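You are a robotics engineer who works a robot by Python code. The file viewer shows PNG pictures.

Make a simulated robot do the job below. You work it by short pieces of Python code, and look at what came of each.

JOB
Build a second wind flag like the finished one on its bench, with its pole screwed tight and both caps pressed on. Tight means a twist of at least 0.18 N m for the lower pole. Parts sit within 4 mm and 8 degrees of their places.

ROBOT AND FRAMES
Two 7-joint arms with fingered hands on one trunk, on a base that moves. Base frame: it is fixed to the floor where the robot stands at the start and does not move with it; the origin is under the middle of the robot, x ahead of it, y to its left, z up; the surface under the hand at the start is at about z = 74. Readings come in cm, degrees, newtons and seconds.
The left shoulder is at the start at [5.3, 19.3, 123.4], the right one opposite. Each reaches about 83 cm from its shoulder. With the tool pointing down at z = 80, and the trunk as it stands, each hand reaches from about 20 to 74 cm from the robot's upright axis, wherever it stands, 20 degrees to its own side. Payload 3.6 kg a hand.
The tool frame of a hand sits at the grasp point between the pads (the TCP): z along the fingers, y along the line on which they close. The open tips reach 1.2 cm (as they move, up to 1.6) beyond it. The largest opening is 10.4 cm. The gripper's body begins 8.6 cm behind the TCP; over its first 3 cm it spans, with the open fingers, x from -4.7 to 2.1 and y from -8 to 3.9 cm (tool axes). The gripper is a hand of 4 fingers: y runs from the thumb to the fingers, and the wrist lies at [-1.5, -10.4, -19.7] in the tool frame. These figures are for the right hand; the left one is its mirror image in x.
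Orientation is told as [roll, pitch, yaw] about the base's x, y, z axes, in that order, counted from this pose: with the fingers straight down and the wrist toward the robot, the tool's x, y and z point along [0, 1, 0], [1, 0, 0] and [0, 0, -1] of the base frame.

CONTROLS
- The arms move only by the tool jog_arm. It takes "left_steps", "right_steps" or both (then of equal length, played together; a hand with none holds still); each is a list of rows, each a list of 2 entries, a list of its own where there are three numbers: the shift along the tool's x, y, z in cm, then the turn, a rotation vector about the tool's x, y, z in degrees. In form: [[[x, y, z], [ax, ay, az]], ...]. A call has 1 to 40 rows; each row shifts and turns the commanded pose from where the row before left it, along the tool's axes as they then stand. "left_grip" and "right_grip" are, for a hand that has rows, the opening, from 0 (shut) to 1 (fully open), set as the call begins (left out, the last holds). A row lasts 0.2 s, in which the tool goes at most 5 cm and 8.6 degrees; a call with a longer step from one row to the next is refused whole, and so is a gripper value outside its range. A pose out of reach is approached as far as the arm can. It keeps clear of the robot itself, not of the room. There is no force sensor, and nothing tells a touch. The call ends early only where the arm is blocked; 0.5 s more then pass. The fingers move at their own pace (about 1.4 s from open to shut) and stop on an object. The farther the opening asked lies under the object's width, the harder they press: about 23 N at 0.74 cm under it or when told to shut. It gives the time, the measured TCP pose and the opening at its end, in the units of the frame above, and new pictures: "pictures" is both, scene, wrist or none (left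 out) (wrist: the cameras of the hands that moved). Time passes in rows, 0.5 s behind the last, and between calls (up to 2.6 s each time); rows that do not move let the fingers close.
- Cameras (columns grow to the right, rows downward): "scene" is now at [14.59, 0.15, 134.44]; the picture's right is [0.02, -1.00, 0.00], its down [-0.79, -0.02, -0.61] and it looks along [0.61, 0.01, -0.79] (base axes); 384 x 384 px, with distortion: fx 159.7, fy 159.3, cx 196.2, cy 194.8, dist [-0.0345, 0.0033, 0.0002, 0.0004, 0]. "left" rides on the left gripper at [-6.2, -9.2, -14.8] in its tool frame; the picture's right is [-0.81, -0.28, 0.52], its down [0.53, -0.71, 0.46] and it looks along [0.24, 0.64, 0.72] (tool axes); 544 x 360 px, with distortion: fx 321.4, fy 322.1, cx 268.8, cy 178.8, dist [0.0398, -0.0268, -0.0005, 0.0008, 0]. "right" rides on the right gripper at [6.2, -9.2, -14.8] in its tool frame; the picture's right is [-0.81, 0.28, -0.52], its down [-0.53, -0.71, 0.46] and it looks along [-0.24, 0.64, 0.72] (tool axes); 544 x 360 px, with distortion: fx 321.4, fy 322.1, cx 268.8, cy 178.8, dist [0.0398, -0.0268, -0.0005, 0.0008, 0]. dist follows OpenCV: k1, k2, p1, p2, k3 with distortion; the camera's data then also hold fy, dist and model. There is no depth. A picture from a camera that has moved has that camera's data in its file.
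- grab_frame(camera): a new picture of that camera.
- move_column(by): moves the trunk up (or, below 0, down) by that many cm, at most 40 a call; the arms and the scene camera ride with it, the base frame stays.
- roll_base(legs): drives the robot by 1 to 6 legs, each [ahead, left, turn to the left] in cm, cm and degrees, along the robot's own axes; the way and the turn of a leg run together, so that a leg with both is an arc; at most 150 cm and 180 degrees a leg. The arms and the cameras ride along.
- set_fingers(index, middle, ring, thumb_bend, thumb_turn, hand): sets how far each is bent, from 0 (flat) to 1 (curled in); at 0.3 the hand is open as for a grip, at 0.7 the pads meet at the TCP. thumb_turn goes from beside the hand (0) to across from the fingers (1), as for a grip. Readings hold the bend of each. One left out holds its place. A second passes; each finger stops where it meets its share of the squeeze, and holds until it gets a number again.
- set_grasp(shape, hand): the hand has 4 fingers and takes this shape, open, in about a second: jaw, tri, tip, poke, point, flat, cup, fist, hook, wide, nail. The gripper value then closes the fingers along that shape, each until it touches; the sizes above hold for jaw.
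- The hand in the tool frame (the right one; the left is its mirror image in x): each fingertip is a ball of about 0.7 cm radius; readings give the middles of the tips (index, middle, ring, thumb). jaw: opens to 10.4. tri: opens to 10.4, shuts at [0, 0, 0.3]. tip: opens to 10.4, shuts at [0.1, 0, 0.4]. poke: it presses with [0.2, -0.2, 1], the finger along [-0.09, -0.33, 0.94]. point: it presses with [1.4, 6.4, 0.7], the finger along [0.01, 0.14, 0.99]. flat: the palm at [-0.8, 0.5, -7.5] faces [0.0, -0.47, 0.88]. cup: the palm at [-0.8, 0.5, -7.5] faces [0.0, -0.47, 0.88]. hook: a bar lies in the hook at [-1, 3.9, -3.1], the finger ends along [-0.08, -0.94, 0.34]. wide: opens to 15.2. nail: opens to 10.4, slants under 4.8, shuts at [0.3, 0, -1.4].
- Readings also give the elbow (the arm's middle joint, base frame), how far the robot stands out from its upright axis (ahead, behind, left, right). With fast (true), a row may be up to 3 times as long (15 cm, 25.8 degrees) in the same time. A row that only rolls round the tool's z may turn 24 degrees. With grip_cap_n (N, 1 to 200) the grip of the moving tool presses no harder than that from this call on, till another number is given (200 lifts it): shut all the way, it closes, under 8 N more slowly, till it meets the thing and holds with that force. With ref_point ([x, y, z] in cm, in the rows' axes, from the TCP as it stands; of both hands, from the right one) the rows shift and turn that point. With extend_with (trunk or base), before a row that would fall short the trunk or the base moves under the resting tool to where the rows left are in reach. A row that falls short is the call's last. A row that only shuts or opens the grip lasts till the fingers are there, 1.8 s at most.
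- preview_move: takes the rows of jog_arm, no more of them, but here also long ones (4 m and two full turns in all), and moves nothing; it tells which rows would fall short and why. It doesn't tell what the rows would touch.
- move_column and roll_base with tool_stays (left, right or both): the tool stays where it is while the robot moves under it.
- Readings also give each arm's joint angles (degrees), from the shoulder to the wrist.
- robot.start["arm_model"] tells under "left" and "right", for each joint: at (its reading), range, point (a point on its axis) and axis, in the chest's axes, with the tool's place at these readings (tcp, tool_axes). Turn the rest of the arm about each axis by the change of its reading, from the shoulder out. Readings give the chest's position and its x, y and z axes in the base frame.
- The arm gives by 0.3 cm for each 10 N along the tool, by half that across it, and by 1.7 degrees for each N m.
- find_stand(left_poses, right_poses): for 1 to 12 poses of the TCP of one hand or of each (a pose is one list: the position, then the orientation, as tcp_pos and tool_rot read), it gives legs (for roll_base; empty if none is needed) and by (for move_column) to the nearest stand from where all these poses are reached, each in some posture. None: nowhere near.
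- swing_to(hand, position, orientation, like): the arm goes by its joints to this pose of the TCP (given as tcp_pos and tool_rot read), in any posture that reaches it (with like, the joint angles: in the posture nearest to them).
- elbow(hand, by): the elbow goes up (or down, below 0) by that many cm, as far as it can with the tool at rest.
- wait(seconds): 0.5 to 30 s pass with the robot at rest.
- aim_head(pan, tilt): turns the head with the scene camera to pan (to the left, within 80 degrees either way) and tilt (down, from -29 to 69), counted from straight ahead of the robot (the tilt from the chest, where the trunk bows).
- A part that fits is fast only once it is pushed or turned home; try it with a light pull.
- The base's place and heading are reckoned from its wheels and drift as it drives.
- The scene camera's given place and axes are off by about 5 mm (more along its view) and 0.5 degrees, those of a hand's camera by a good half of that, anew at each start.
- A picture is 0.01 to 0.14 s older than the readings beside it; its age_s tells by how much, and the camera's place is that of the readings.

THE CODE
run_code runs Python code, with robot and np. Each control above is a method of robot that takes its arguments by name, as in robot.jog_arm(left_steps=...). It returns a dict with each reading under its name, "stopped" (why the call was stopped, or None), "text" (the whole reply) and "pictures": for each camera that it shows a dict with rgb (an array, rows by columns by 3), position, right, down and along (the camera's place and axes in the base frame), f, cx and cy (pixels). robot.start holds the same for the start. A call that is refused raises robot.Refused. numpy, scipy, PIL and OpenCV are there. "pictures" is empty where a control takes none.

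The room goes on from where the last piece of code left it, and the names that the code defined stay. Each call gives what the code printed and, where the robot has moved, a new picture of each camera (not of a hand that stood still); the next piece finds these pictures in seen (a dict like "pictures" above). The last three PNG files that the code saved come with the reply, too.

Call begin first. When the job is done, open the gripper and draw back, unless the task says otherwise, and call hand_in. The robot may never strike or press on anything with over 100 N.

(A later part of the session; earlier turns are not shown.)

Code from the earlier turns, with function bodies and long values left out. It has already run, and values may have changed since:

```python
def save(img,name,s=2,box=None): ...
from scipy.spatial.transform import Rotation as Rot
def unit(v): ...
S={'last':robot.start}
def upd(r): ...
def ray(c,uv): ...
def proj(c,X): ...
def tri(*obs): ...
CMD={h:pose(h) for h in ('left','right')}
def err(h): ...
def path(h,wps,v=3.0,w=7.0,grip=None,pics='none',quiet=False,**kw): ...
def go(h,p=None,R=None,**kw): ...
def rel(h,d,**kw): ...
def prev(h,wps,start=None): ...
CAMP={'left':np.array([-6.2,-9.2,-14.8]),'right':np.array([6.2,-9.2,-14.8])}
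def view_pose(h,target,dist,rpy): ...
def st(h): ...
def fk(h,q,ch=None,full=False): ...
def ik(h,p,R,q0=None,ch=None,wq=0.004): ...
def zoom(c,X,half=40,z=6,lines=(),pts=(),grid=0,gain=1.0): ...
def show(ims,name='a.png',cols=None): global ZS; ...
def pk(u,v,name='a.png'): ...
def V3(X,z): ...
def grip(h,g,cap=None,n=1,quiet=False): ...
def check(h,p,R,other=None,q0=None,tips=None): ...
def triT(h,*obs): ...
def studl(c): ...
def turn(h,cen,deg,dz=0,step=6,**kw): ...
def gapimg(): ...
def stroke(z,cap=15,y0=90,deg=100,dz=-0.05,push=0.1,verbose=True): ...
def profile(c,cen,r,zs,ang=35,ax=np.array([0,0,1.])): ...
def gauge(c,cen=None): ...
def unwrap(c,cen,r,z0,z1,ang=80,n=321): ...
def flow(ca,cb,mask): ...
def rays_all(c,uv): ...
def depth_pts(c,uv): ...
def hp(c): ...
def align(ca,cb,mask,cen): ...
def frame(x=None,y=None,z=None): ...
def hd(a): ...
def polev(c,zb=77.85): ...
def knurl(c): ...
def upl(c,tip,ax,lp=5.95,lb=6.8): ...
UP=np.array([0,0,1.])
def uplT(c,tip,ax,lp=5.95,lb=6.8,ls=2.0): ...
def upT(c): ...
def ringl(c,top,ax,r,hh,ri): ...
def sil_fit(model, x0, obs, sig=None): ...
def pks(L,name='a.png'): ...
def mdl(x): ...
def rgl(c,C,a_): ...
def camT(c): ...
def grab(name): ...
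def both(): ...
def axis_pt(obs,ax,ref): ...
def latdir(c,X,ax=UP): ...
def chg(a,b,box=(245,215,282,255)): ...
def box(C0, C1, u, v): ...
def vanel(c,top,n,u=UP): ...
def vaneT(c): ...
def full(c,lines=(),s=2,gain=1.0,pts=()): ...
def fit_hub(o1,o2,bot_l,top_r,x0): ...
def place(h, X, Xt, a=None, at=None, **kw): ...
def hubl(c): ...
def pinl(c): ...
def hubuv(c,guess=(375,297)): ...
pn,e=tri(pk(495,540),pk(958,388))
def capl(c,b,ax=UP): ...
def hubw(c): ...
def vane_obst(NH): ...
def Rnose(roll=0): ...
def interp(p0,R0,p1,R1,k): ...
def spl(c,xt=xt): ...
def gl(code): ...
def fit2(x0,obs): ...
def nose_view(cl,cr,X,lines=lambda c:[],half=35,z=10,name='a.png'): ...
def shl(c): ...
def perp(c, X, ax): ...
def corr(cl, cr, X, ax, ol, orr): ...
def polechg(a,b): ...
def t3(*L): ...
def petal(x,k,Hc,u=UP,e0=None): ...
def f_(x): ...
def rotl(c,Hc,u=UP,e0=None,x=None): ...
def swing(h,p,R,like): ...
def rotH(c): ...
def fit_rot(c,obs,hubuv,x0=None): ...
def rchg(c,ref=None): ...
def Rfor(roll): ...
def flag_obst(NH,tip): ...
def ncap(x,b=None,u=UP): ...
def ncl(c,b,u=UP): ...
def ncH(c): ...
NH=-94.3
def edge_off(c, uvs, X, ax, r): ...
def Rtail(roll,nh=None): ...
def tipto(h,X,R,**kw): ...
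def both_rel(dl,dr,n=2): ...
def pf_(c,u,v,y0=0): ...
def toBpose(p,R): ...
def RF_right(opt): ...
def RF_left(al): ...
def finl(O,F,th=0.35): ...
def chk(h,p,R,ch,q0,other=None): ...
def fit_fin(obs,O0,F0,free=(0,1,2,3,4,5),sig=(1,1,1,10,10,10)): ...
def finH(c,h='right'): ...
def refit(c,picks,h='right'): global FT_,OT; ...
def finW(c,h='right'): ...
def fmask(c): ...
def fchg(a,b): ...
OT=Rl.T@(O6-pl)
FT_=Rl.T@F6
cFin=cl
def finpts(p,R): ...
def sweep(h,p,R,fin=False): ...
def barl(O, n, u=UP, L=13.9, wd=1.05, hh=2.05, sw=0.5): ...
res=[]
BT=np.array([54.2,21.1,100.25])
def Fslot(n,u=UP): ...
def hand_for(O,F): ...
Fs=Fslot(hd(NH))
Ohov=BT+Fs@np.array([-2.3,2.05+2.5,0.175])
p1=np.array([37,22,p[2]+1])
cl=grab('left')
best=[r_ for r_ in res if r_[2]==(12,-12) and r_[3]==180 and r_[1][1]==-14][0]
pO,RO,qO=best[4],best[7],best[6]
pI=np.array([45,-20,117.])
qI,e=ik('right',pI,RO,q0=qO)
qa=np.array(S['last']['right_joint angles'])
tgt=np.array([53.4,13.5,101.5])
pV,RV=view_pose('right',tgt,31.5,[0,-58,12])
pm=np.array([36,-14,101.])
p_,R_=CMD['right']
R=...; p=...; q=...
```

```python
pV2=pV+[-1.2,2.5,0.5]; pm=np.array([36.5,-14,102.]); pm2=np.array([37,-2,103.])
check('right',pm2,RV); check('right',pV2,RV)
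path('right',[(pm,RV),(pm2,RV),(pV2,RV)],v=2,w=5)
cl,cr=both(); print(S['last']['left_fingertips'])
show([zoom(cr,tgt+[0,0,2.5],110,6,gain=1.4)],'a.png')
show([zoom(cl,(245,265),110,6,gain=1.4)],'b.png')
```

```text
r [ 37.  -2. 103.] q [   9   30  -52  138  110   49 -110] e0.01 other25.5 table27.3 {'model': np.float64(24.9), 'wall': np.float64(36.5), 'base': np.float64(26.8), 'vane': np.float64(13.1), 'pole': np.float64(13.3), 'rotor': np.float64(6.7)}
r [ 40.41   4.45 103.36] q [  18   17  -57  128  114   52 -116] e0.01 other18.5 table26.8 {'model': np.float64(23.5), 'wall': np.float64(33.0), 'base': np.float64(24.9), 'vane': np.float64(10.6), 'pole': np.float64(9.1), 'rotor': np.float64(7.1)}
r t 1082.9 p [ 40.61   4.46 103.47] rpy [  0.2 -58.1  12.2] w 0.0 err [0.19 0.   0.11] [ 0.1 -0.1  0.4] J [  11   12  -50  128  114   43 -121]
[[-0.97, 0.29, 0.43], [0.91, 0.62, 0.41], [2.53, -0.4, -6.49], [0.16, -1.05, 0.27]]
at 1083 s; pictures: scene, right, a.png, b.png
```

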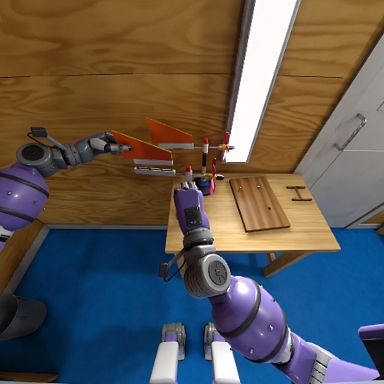

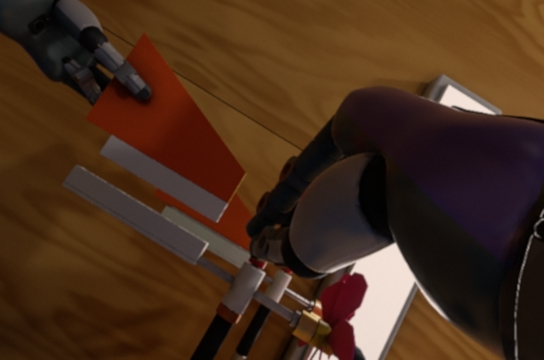

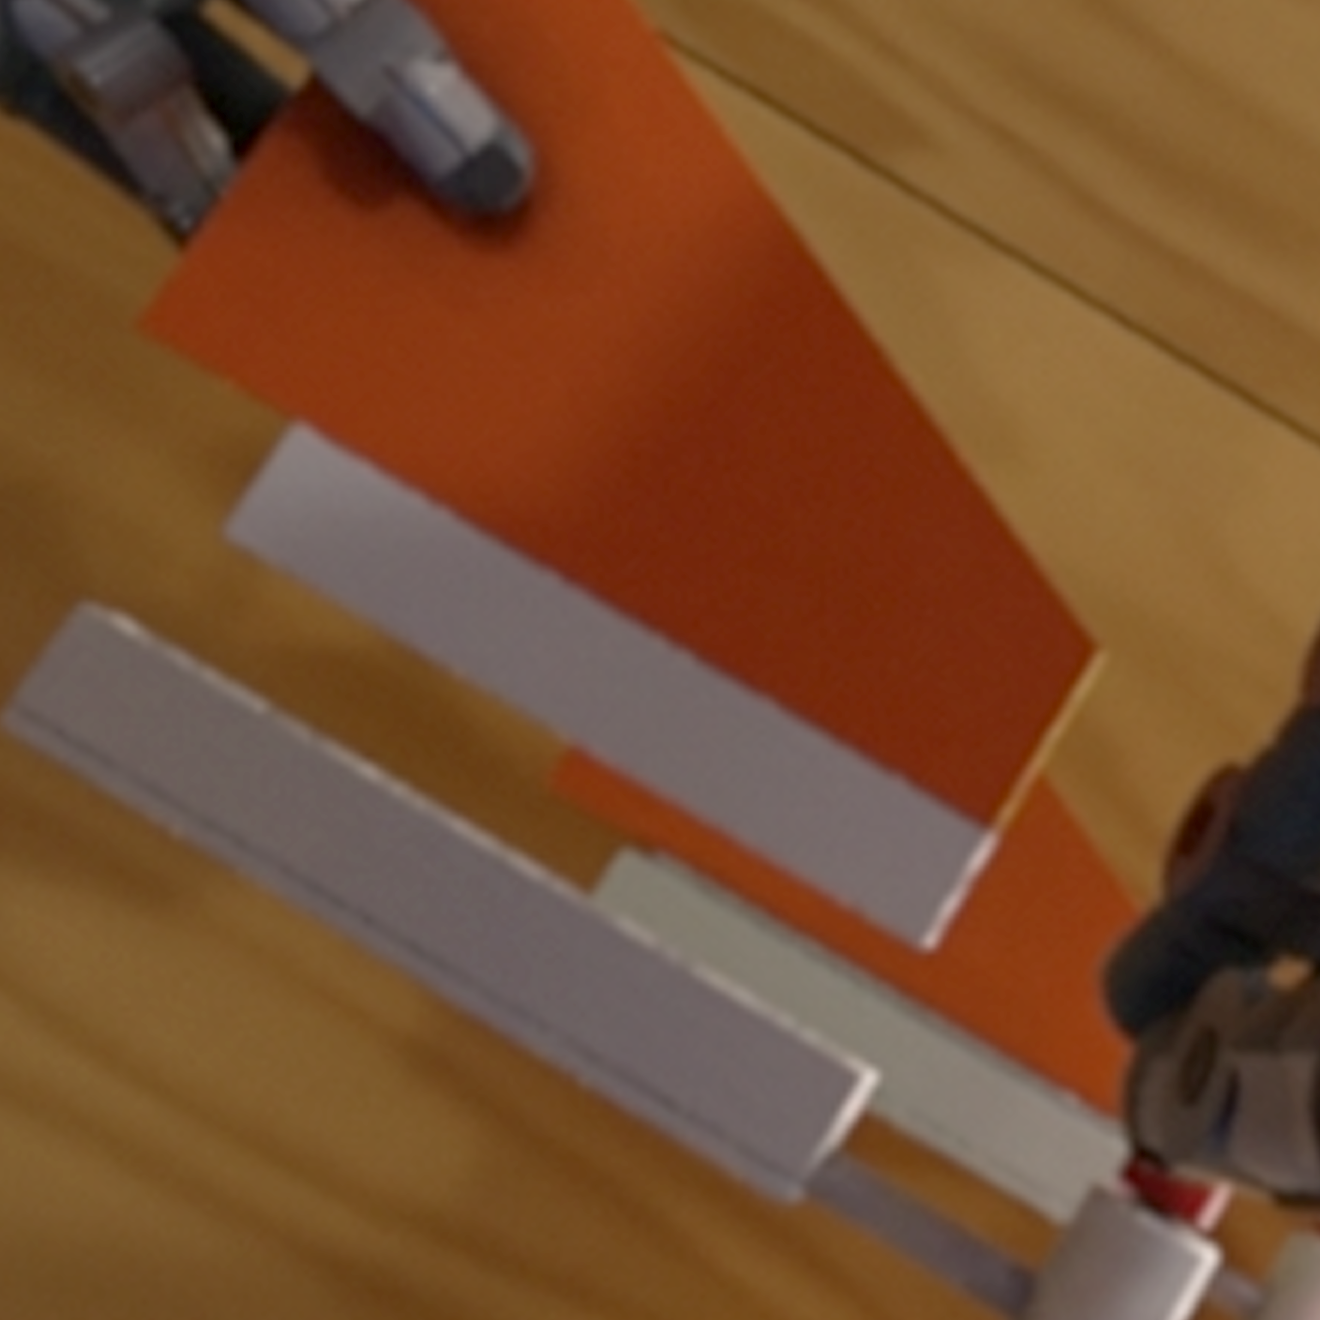

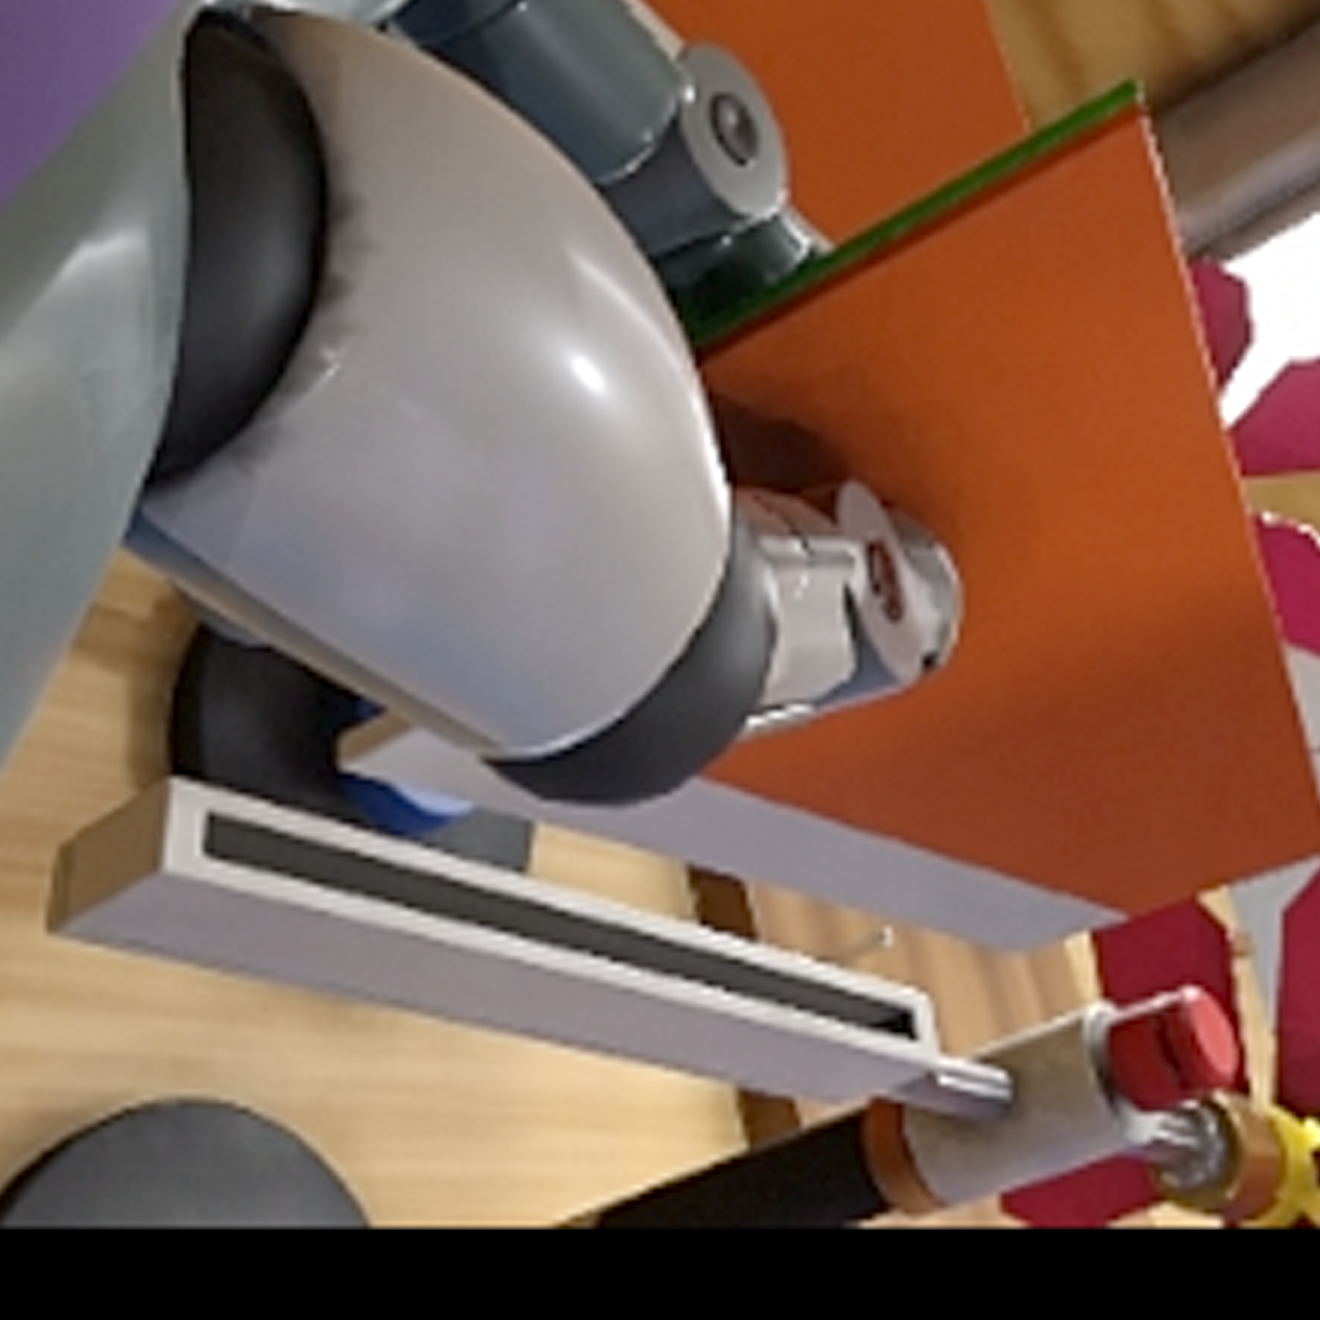

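```python
Lp=lambda u,v:pk(u,v,'b.png'); Rp=lambda u,v:pk(u,v,'a.png')
P={}
for nm,a,b in [('bTR',(163,870),(80,604)),('bTF',(938,1060),(860,1078)),('bBR',(48,931),(1,716)),('TR',(338,767),(223,530)),('TF',(1020,955),(918,947)),('FB',(1128,915),(988,833))]:
    P[nm],r_=tri(Lp(*a),Rp(*b)); print(nm,P[nm],r_)
P['RT'],r_=tri(Lp(1143,115),(cr,np.array([144.,32.5]))); print(P['RT'],r_)
n_=unit(P['bTF']-P['bTR']); print('bar dir',n_,np.degrees(np.arctan2(n_[1],n_[0])),np.linalg.norm(P['bTF']-P['bTR']))
Fb=Fslot(n_,unit(UP-n_*(n_@UP)))
def onplane(c,uv,X,nn): o,d=ray(c,uv); return o+d*((X-o)@nn)/(d@nn)
for u in [(163,870),(170,779),(202,855),(204,811),(918,1040),(912,1012),(938,1060),(925,992)]:
    print(u,(Fb.T@(onplane(*Lp(*u),P['bTR'],Fb[:,1])-P['bTR'])).round(2))
for k in ('TR','TF','FB','RT'): print(k,(Fb.T@(P[k]-P['bTR'])).round(2))
```

```text
bTR [ 53.69  21.19 100.32] [0.08 0.08]
bTF [ 52.34   7.31 100.29] [0.13 0.13]
bBR [53.72 21.21 98.3 ] [0.03 0.03]
TR [ 54.22  20.36 102.32] [0.04 0.04]
TF [ 53.22   7.62 102.35] [0.14 0.14]
FB [ 53.17   7.64 104.37] [0.09 0.09]
[ 53.86  23.34 114.61] [0.12 0.12]
bar dir [-0.1 -1.  -0. ] -95.52635383196417 13.941860319986676
(163, 870) [ 0.08 -0.   -0.06]
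(170, 779) [ 0.06  0.   -1.08]
(202, 855) [ 0.56  0.   -0.32]
(204, 811) [ 0.54 -0.   -0.82]
(918, 1040) [13.71  0.   -0.29]
(912, 1012) [13.67 -0.   -0.7 ]
(938, 1060) [14.16 -0.   -0.07]
(925, 992) [14.1  -0.   -1.07]
TR [ 0.77  2.   -0.61]
TF [13.55  2.06 -0.85]
FB [13.53  4.08 -0.79]
RT [-2.19 14.29  0.03]
at 1083 s; pictures: none, as the robot has not moved
```

```python
c_ref=grab('left')
def wag(c,ref=None):
    ref=c_ref if ref is None else ref
    a=chg(ref,c,(308,158,330,185)); b=chg(ref,c,(335,285,362,312)); return a[:2],b[:2]
for i in range(10):
    upd(robot.wait(seconds=0.5)); c=grab('left'); print(S['last']['clock'],wag(c),S['last']['left_fingertips'][0],S['last']['left_fingertips'][1],S['last']['left_fingertips'][3])
```

```text
1083.4 ((-0.05, -0.27), (0.03, 0.15)) [-0.97, 0.29, 0.43] [0.91, 0.62, 0.41] [0.16, -1.05, 0.27]
1083.9 ((-0.06, -0.65), (0.0, 0.32)) [-0.97, 0.29, 0.43] [0.91, 0.62, 0.41] [-0.07, -1.01, 0.18]
1084.5 ((-0.07, -1.07), (0.05, 0.46)) [-0.97, 0.29, 0.43] [0.91, 0.62, 0.41] [-0.07, -1.01, 0.18]
1085.0 ((-0.09, -1.54), (0.05, 0.63)) [-0.97, 0.29, 0.43] [0.91, 0.62, 0.41] [-0.07, -1.01, 0.18]
1085.5 ((-0.24, -2.08), (0.09, 0.82)) [-0.97, 0.29, 0.43] [0.91, 0.62, 0.41] [-0.07, -1.01, 0.18]
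1086.0 ((-0.12, -2.69), (0.12, 1.02)) [-0.9, 0.24, 0.44] [0.91, 0.62, 0.41] [-0.07, -1.01, 0.18]
1086.5 ((-0.29, -3.11), (0.12, 1.22)) [-0.9, 0.24, 0.44] [0.91, 0.62, 0.41] [-0.07, -1.01, 0.18]
1087.0 ((-0.23, -3.63), (0.1, 1.42)) [-0.9, 0.24, 0.44] [0.91, 0.62, 0.41] [-0.07, -1.01, 0.18]
1087.5 ((-0.25, -3.86), (0.11, 1.5)) [-0.9, 0.24, 0.44] [0.91, 0.62, 0.41] [-0.07, -1.01, 0.18]
1088.0 ((-0.32, -4.02), (0.14, 1.6)) [-0.9, 0.24, 0.44] [0.91, 0.62, 0.41] [-0.07, -1.01, 0.18]
at 1088 s; pictures: scene
```

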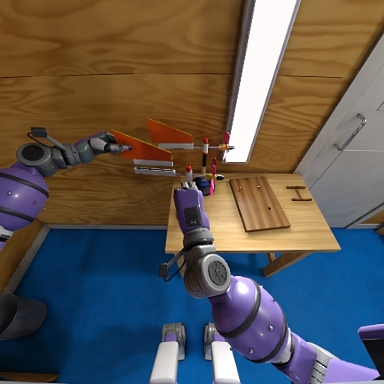

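```python
def settle(n=8,tol=0.12):
    a=grab('left')
    for i in range(n):
        upd(robot.wait(seconds=0.5)); b=grab('left'); w_=wag(b,a); a=b
        if abs(w_[0][1])<tol and abs(w_[1][1])<tol: break
    print('settled after',i+1,w_)
nb=n_.copy(); FbW=Fb.copy()
rel('left',[0,0,-1.2]-nb*0.08,v=0.4)
settle()
def look():
    global cl,cr
    cl,cr=both()
    show([zoom(cl,(192,287),30,12,gain=1.5),zoom(cl,(295,318),30,12,gain=1.5),zoom(cr,P['bTR']+[0,-0.8,0.3],30,12,gain=1.9),zoom(cr,P['bTF']+[0,0.8,0.3],30,12,gain=1.9)],cols=2)
look()
```

```text
l t 1089.1 p [ 54.37  20.42 108.01] rpy [-81.4   7.   -0.6] w 0.0 err [ 0.02 -0.08 -0.26] [ 0.  -0.  -0.1] J [ 42  47 -16  86 117 -51  23]
settled after 1 ((0.01, -0.01), (-0.16, 0.11))
at 1090 s; pictures: scene, left, a.png
```

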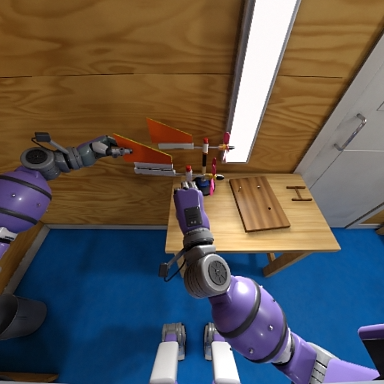

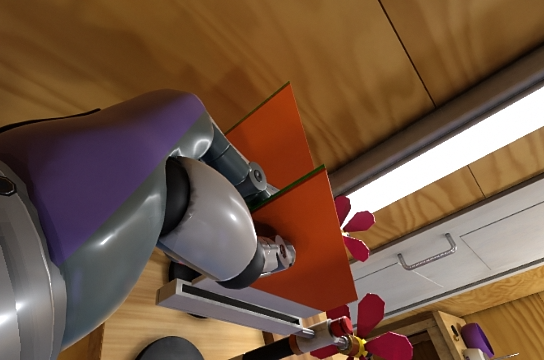

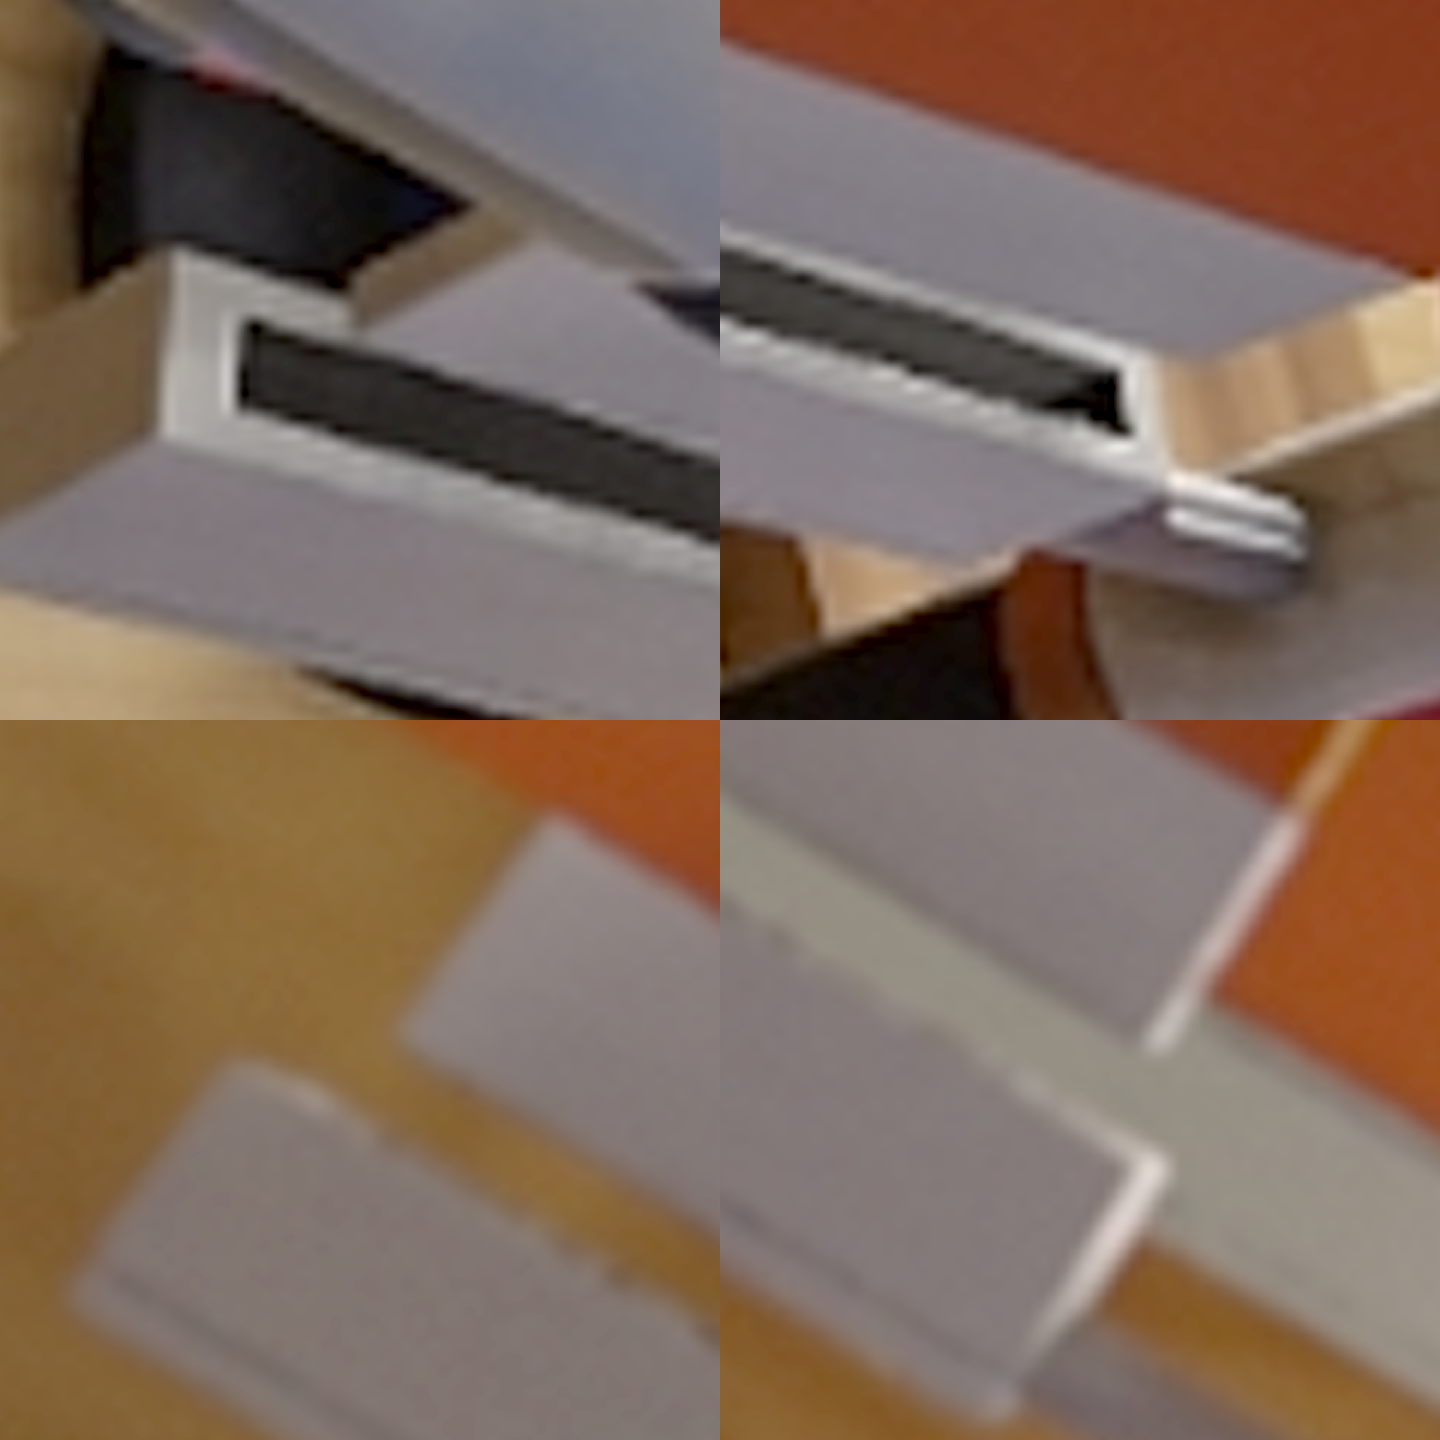

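```python
def offs(L):
    bR,tR,bF,tF=[tri(pk(*a),pk(*b))[0] for a,b in L]
    n=unit(bF-bR); F=Fslot(n); dR=F.T@(tR-bR); dF=F.T@(tF-bF)
    print('heading %.1f'%np.degrees(np.arctan2(n[1],n[0])),'rear',dR.round(2),'front',dF.round(2),' wanted lateral -0.35, lengthwise +0.6/-0.6'); return bR,tR,bF,tF,F,dR,dF
bR,tR_,bF,tF_,Fb,dR,dF=offs([((160,437),(232,1060)),((355,338),(395,1030)),((1170,480),(1135,1165)),((1205,362),(1143,1045))])
RTx,r_=tri((cl,np.array([326.3,169.5])),(cr,np.array([139.,40.]))); print(r_,Fb.T@(RTx-tR_))
show([zoom(cl,(325,170),15,16,gain=1.5),zoom(cr,(138,43),15,16,gain=1.8)],'b.png')
```

```text
heading -95.5 rear [ 0.65  0.77 -0.41] front [-0.47  0.77 -0.53]  wanted lateral -0.35, lengthwise +0.6/-0.6
[0.04 0.04] [-2.9  12.45  0.33]
at 1090 s; pictures: b.png
```

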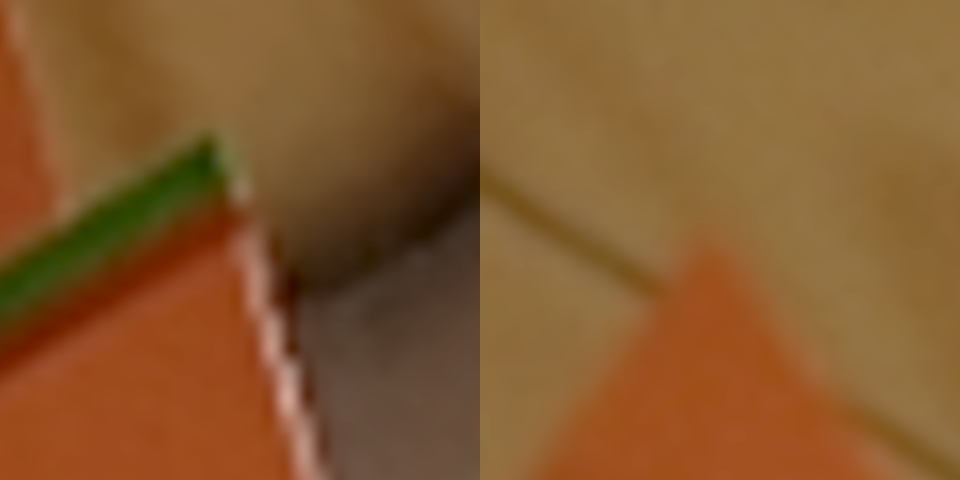

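```python
def fin_move(X,d,rot,F,**kw):
    # turn (deg, about F's axes) round X, then shift by d (in F)
    p,R=CMD['left']; Q=Rot.from_rotvec(np.radians(F@np.array(rot,float))).as_matrix(); pm=p+err('left')[0]
    return go('left',p+(X+Q@(pm-X))-pm+F@np.array(d,float),Q@R,**kw)
# about e2 (up): +deg moves the front toward -e3; about e3: +deg lifts the front; about e1: +deg moves the top toward +e3
fin_move(tR_,[-0.05,-0.5,0.045],[-1.0,-0.5,1.2],Fb,v=0.2,w=0.6)
look()
```

```text
l t 1090.5 p [ 54.24  20.59 107.6 ] rpy [-82.4   8.3  -1. ] w 0.0 err [-0.2  -0.09 -0.16] [0.1 0.2 0.1] J [ 42  47 -16  84 118 -52  23]
at 1091 s; pictures: scene, left, a.png
```

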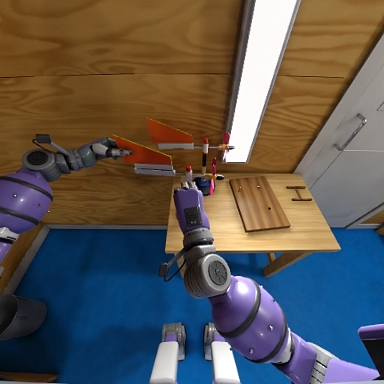

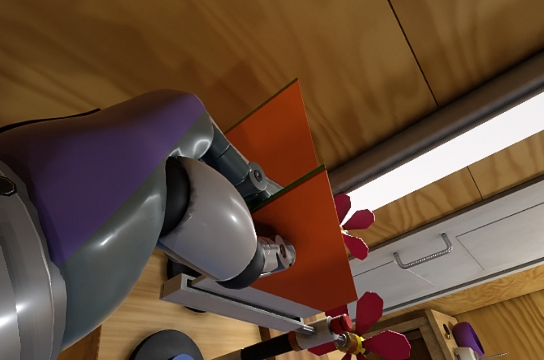

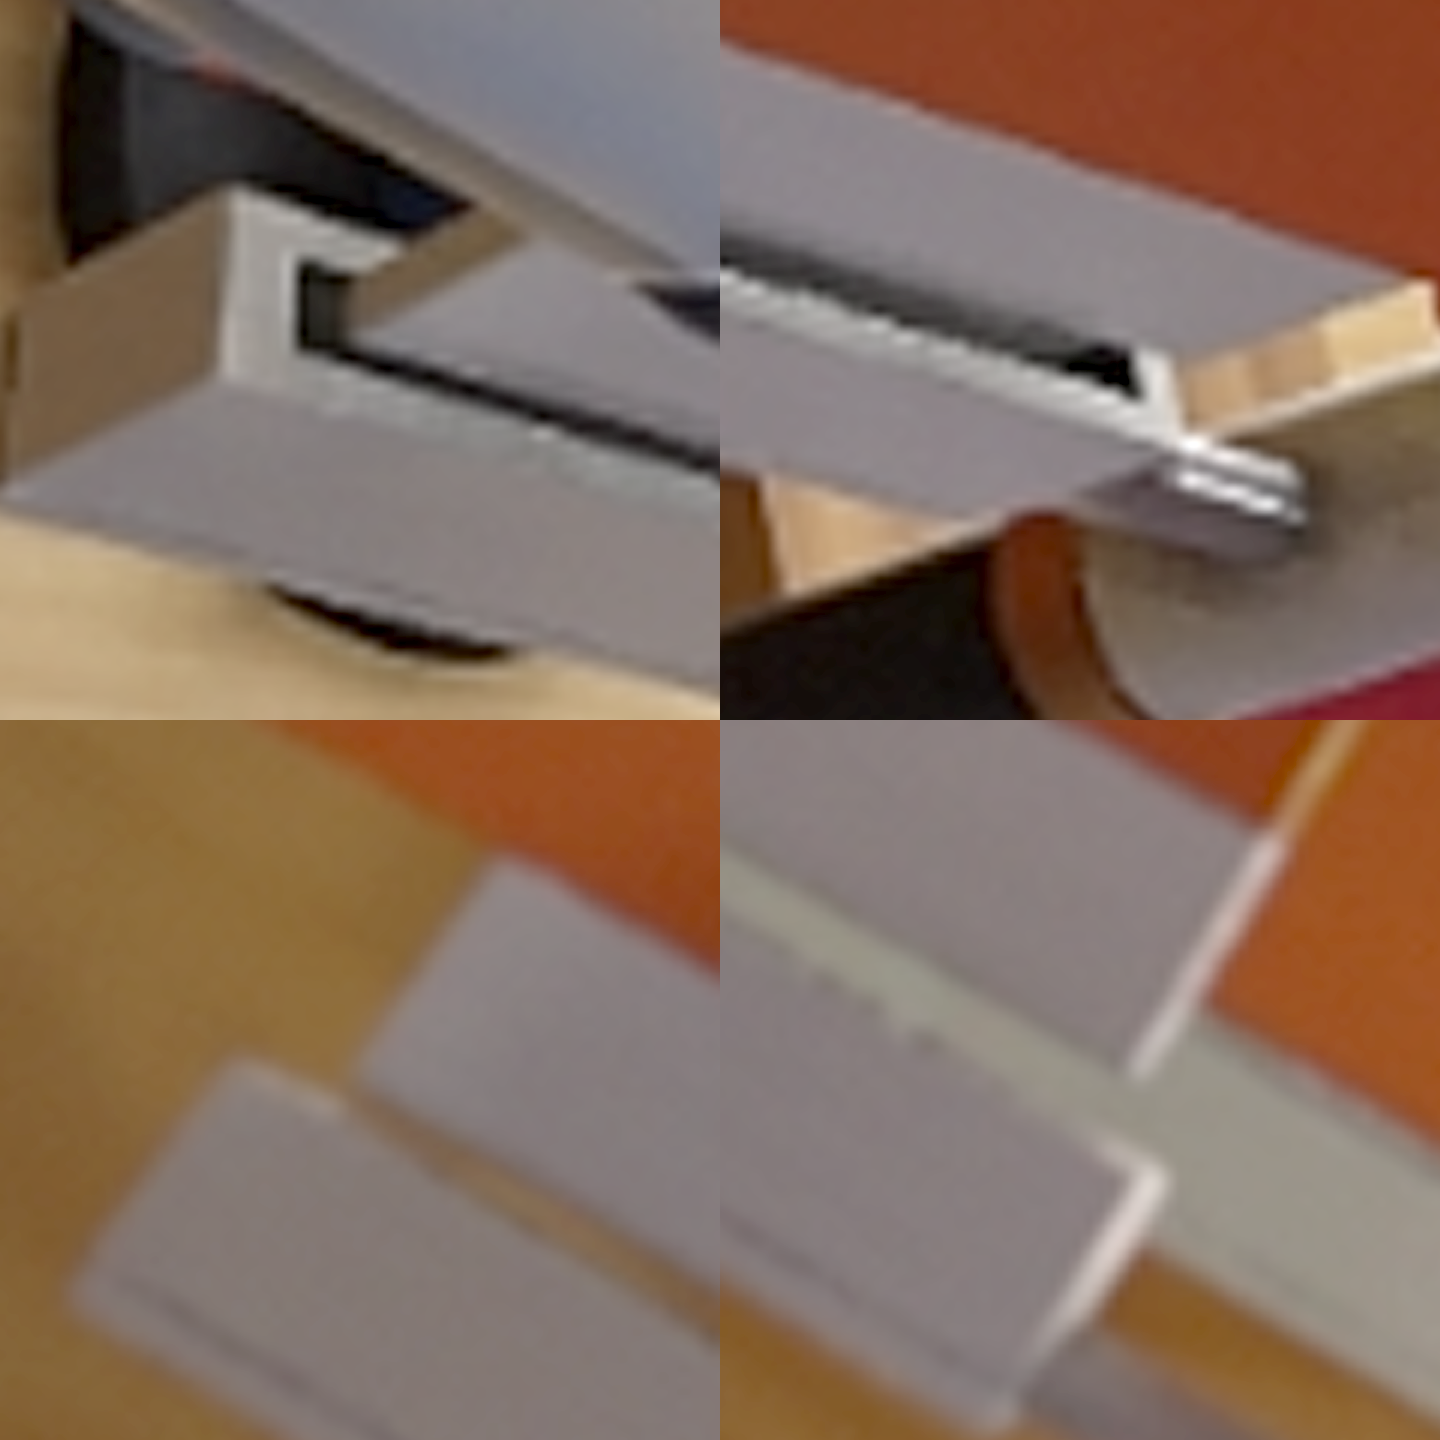

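```python
bR,tR_,bF,tF_,Fb,dR,dF=offs([((220,378),(232,1060)),((352,337),(352,1083)),((1180,440),(1135,1168)),((1205,364),(1127,1075))])
```

```text
heading -95.7 rear [ 0.67  0.27 -0.3 ] front [-0.44  0.55 -0.3 ]  wanted lateral -0.35, lengthwise +0.6/-0.6
at 1091 s; pictures: none, as the robot has not moved
```

```python
c_ref=cl; crRef=cr
fin_move(tR_,[0,-0.5,-0.045],[0,0,0],Fb,v=0.2)
look(); print(wag(cl))
```

```text
l t 1091.4 p [ 54.38  20.55 107.1 ] rpy [-82.4   8.3  -1. ] w 0.0 err [-0.11 -0.13 -0.16] [0.1 0.2 0.1] J [ 42  46 -16  83 118 -52  22]
((-0.05, -0.15), (3.42, -0.49))
at 1091 s; pictures: scene, left, a.png
```

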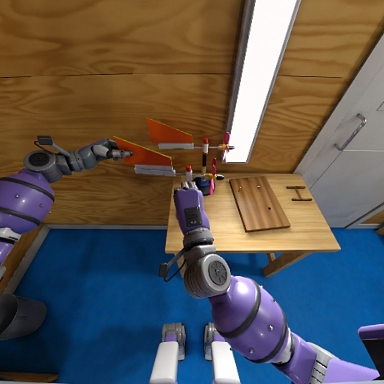

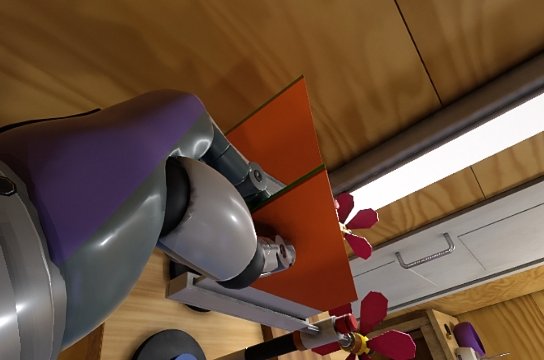

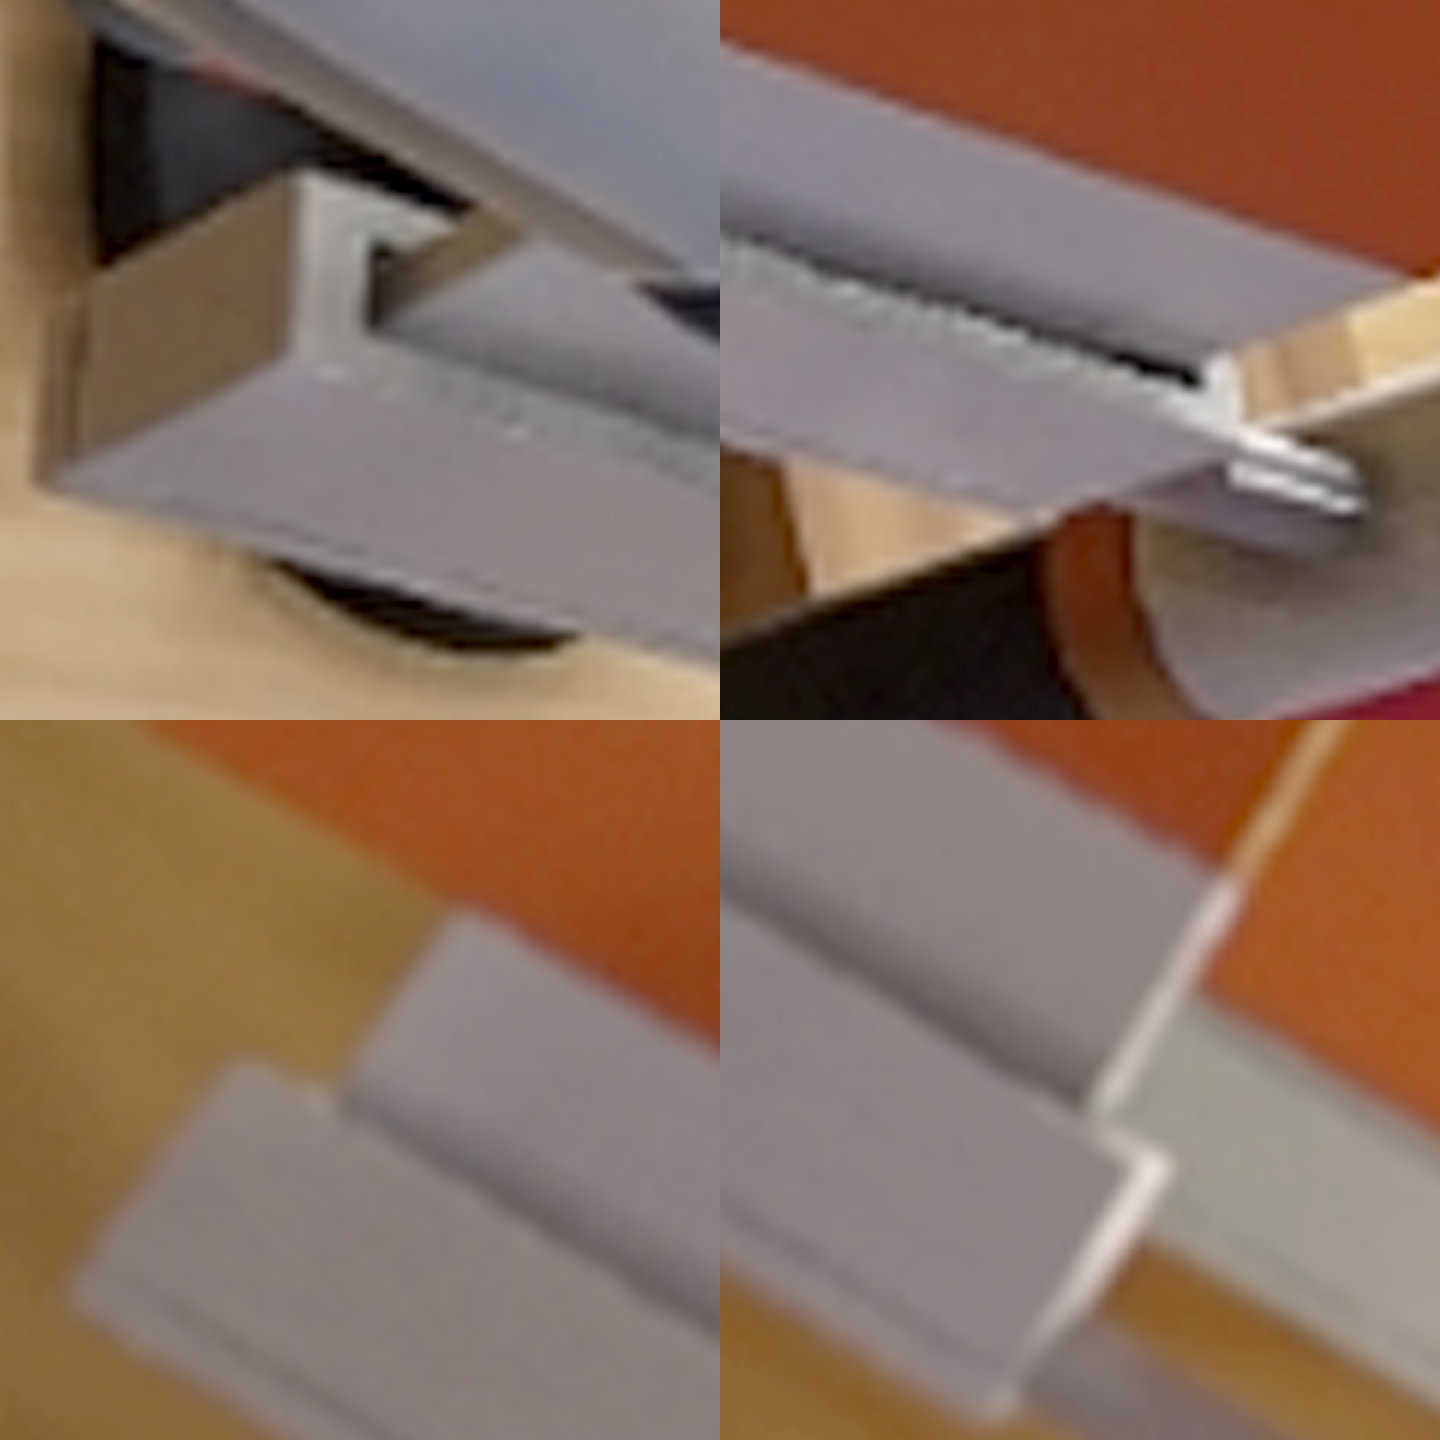

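```python
def barchg(a,b):
    uv=proj(a,P['bBR']).astype(int); u2=proj(a,V3(pn,97.5)+[0.3,0.3,0]).astype(int)
    return chg(a,b,(uv[0]-8,uv[1]-12,uv[0]+14,uv[1]+10))[:2],chg(a,b,(u2[0]-18,u2[1]-14,u2[0]+14,u2[1]+16))[:2]
fin_move(tR_,[-0.06,-0.3,0],[0,0,-1.1],Fb,v=0.15,w=0.5)
look(); print(wag(cl)[0],barchg(crRef,cr))
```

```text
l t 1092.4 p [ 54.53  20.52 106.89] rpy [-81.6   8.3  -0.8] w 0.0 err [ 0.06 -0.1  -0.07] [-0.2  0.3  0.2] J [ 42  46 -16  84 117 -52  22]
(-0.17, 0.25) ((0.57, 0.11), (0.02, -0.06))
at 1092 s; pictures: scene, a.png
```

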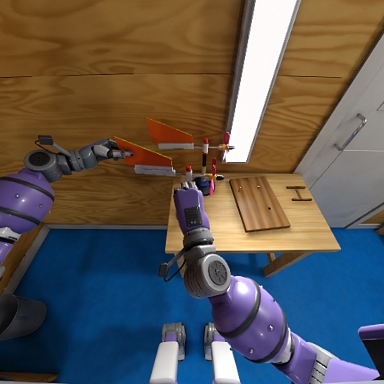

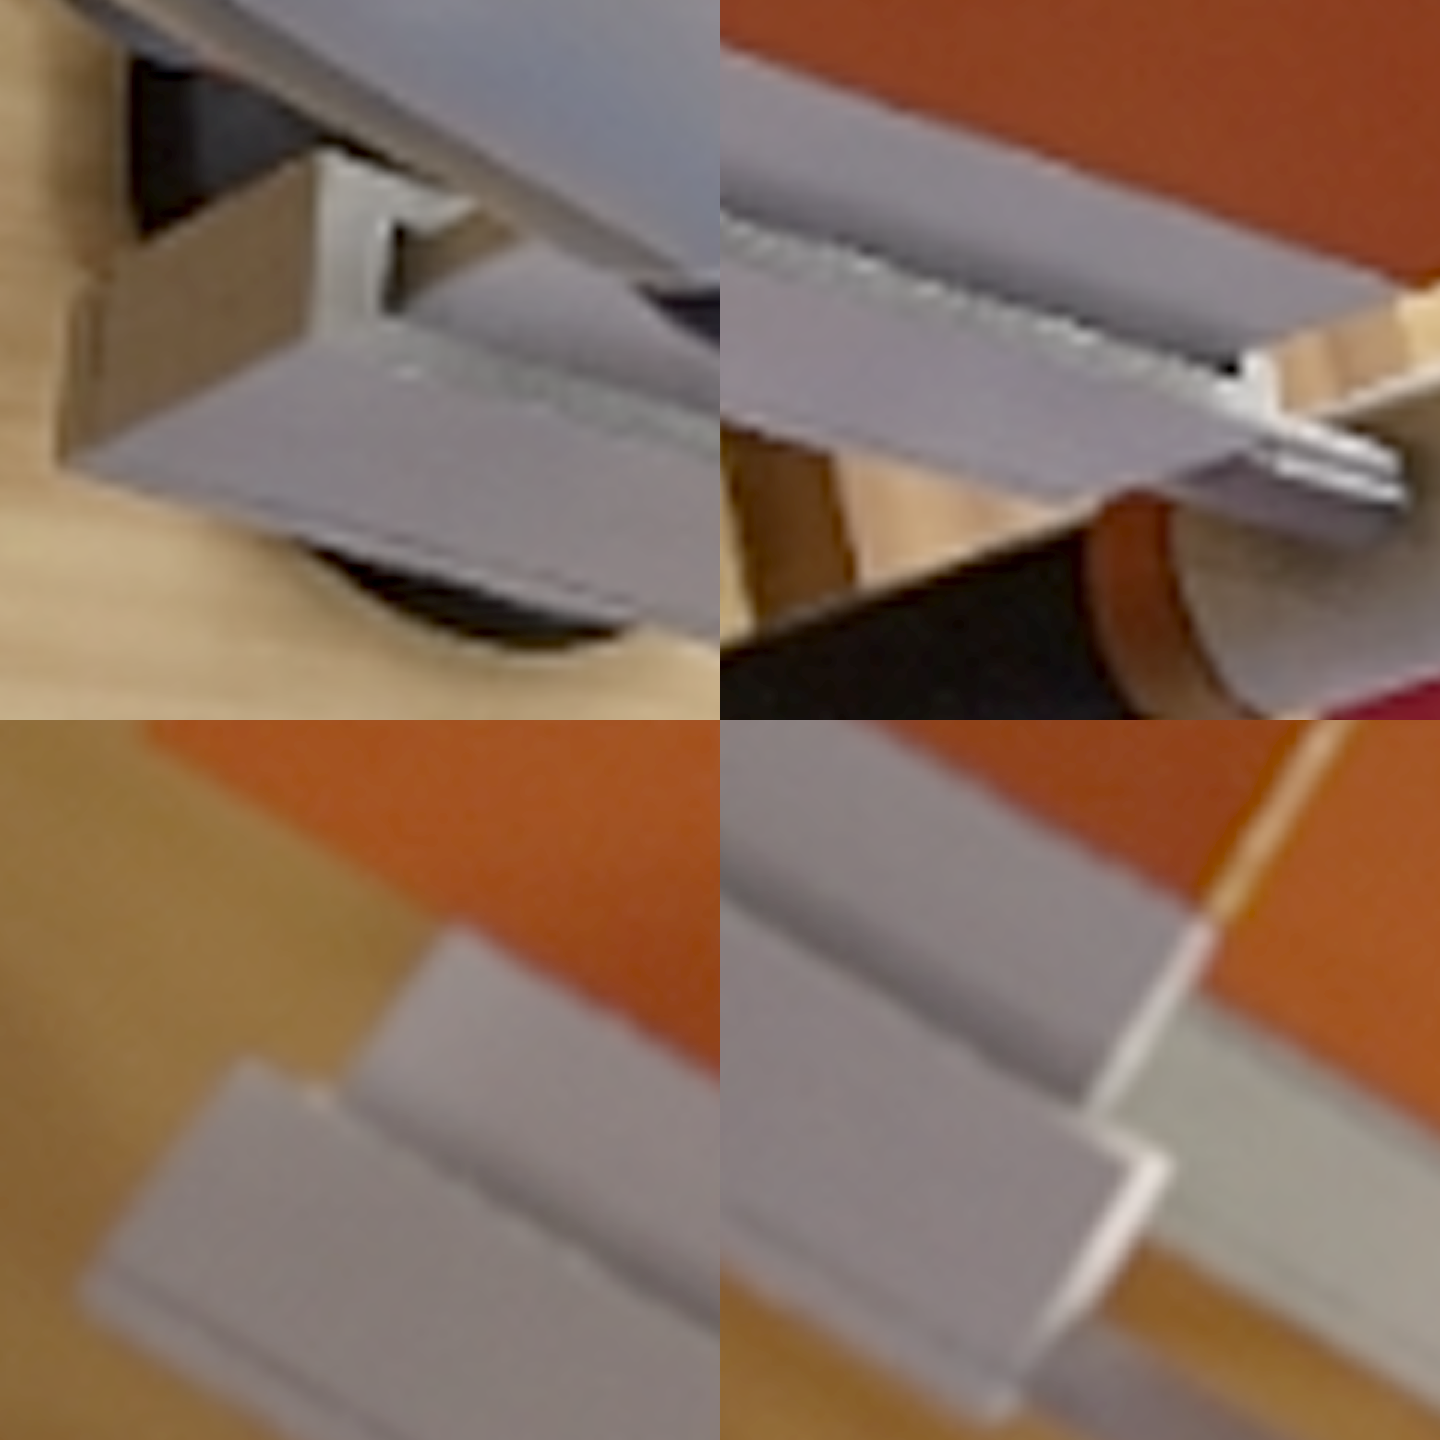

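```python
crRef=cr; tot=0
for s_ in (0.45,0.4,0.2,0.15,0.12,0.1):
    rel('left',[0,0,-s_],v=0.15,quiet=True); tot+=s_
    cl,cr=both(); b_=barchg(crRef,cr); print(round(tot,2),wag(cl)[0],b_,err('left')[0].round(2))
    if b_[0][1]>0.7 or b_[1][0]<-0.6: break
look()
```

```text
0.45 (0.26, 0.26) ((-0.83, -0.15), (-0.08, -0.06)) [-0.06 -0.04 -0.12]
0.85 (-0.1, -0.42) ((-1.42, -0.07), (-0.16, -0.18)) [-0.14  0.07 -0.15]
1.05 (-0.12, -0.4) ((-1.47, -0.25), (-0.1, -0.2)) [-0.06  0.12 -0.13]
1.2 (-0.96, 2.28) ((-0.78, -0.14), (-0.05, -0.11)) [-0.03  0.08 -0.29]
1.32 (-0.8, 2.4) ((-1.8, 0.76), (-0.13, -0.2)) [-0.15  0.14 -0.23]
at 1096 s; pictures: scene, left, a.png
```

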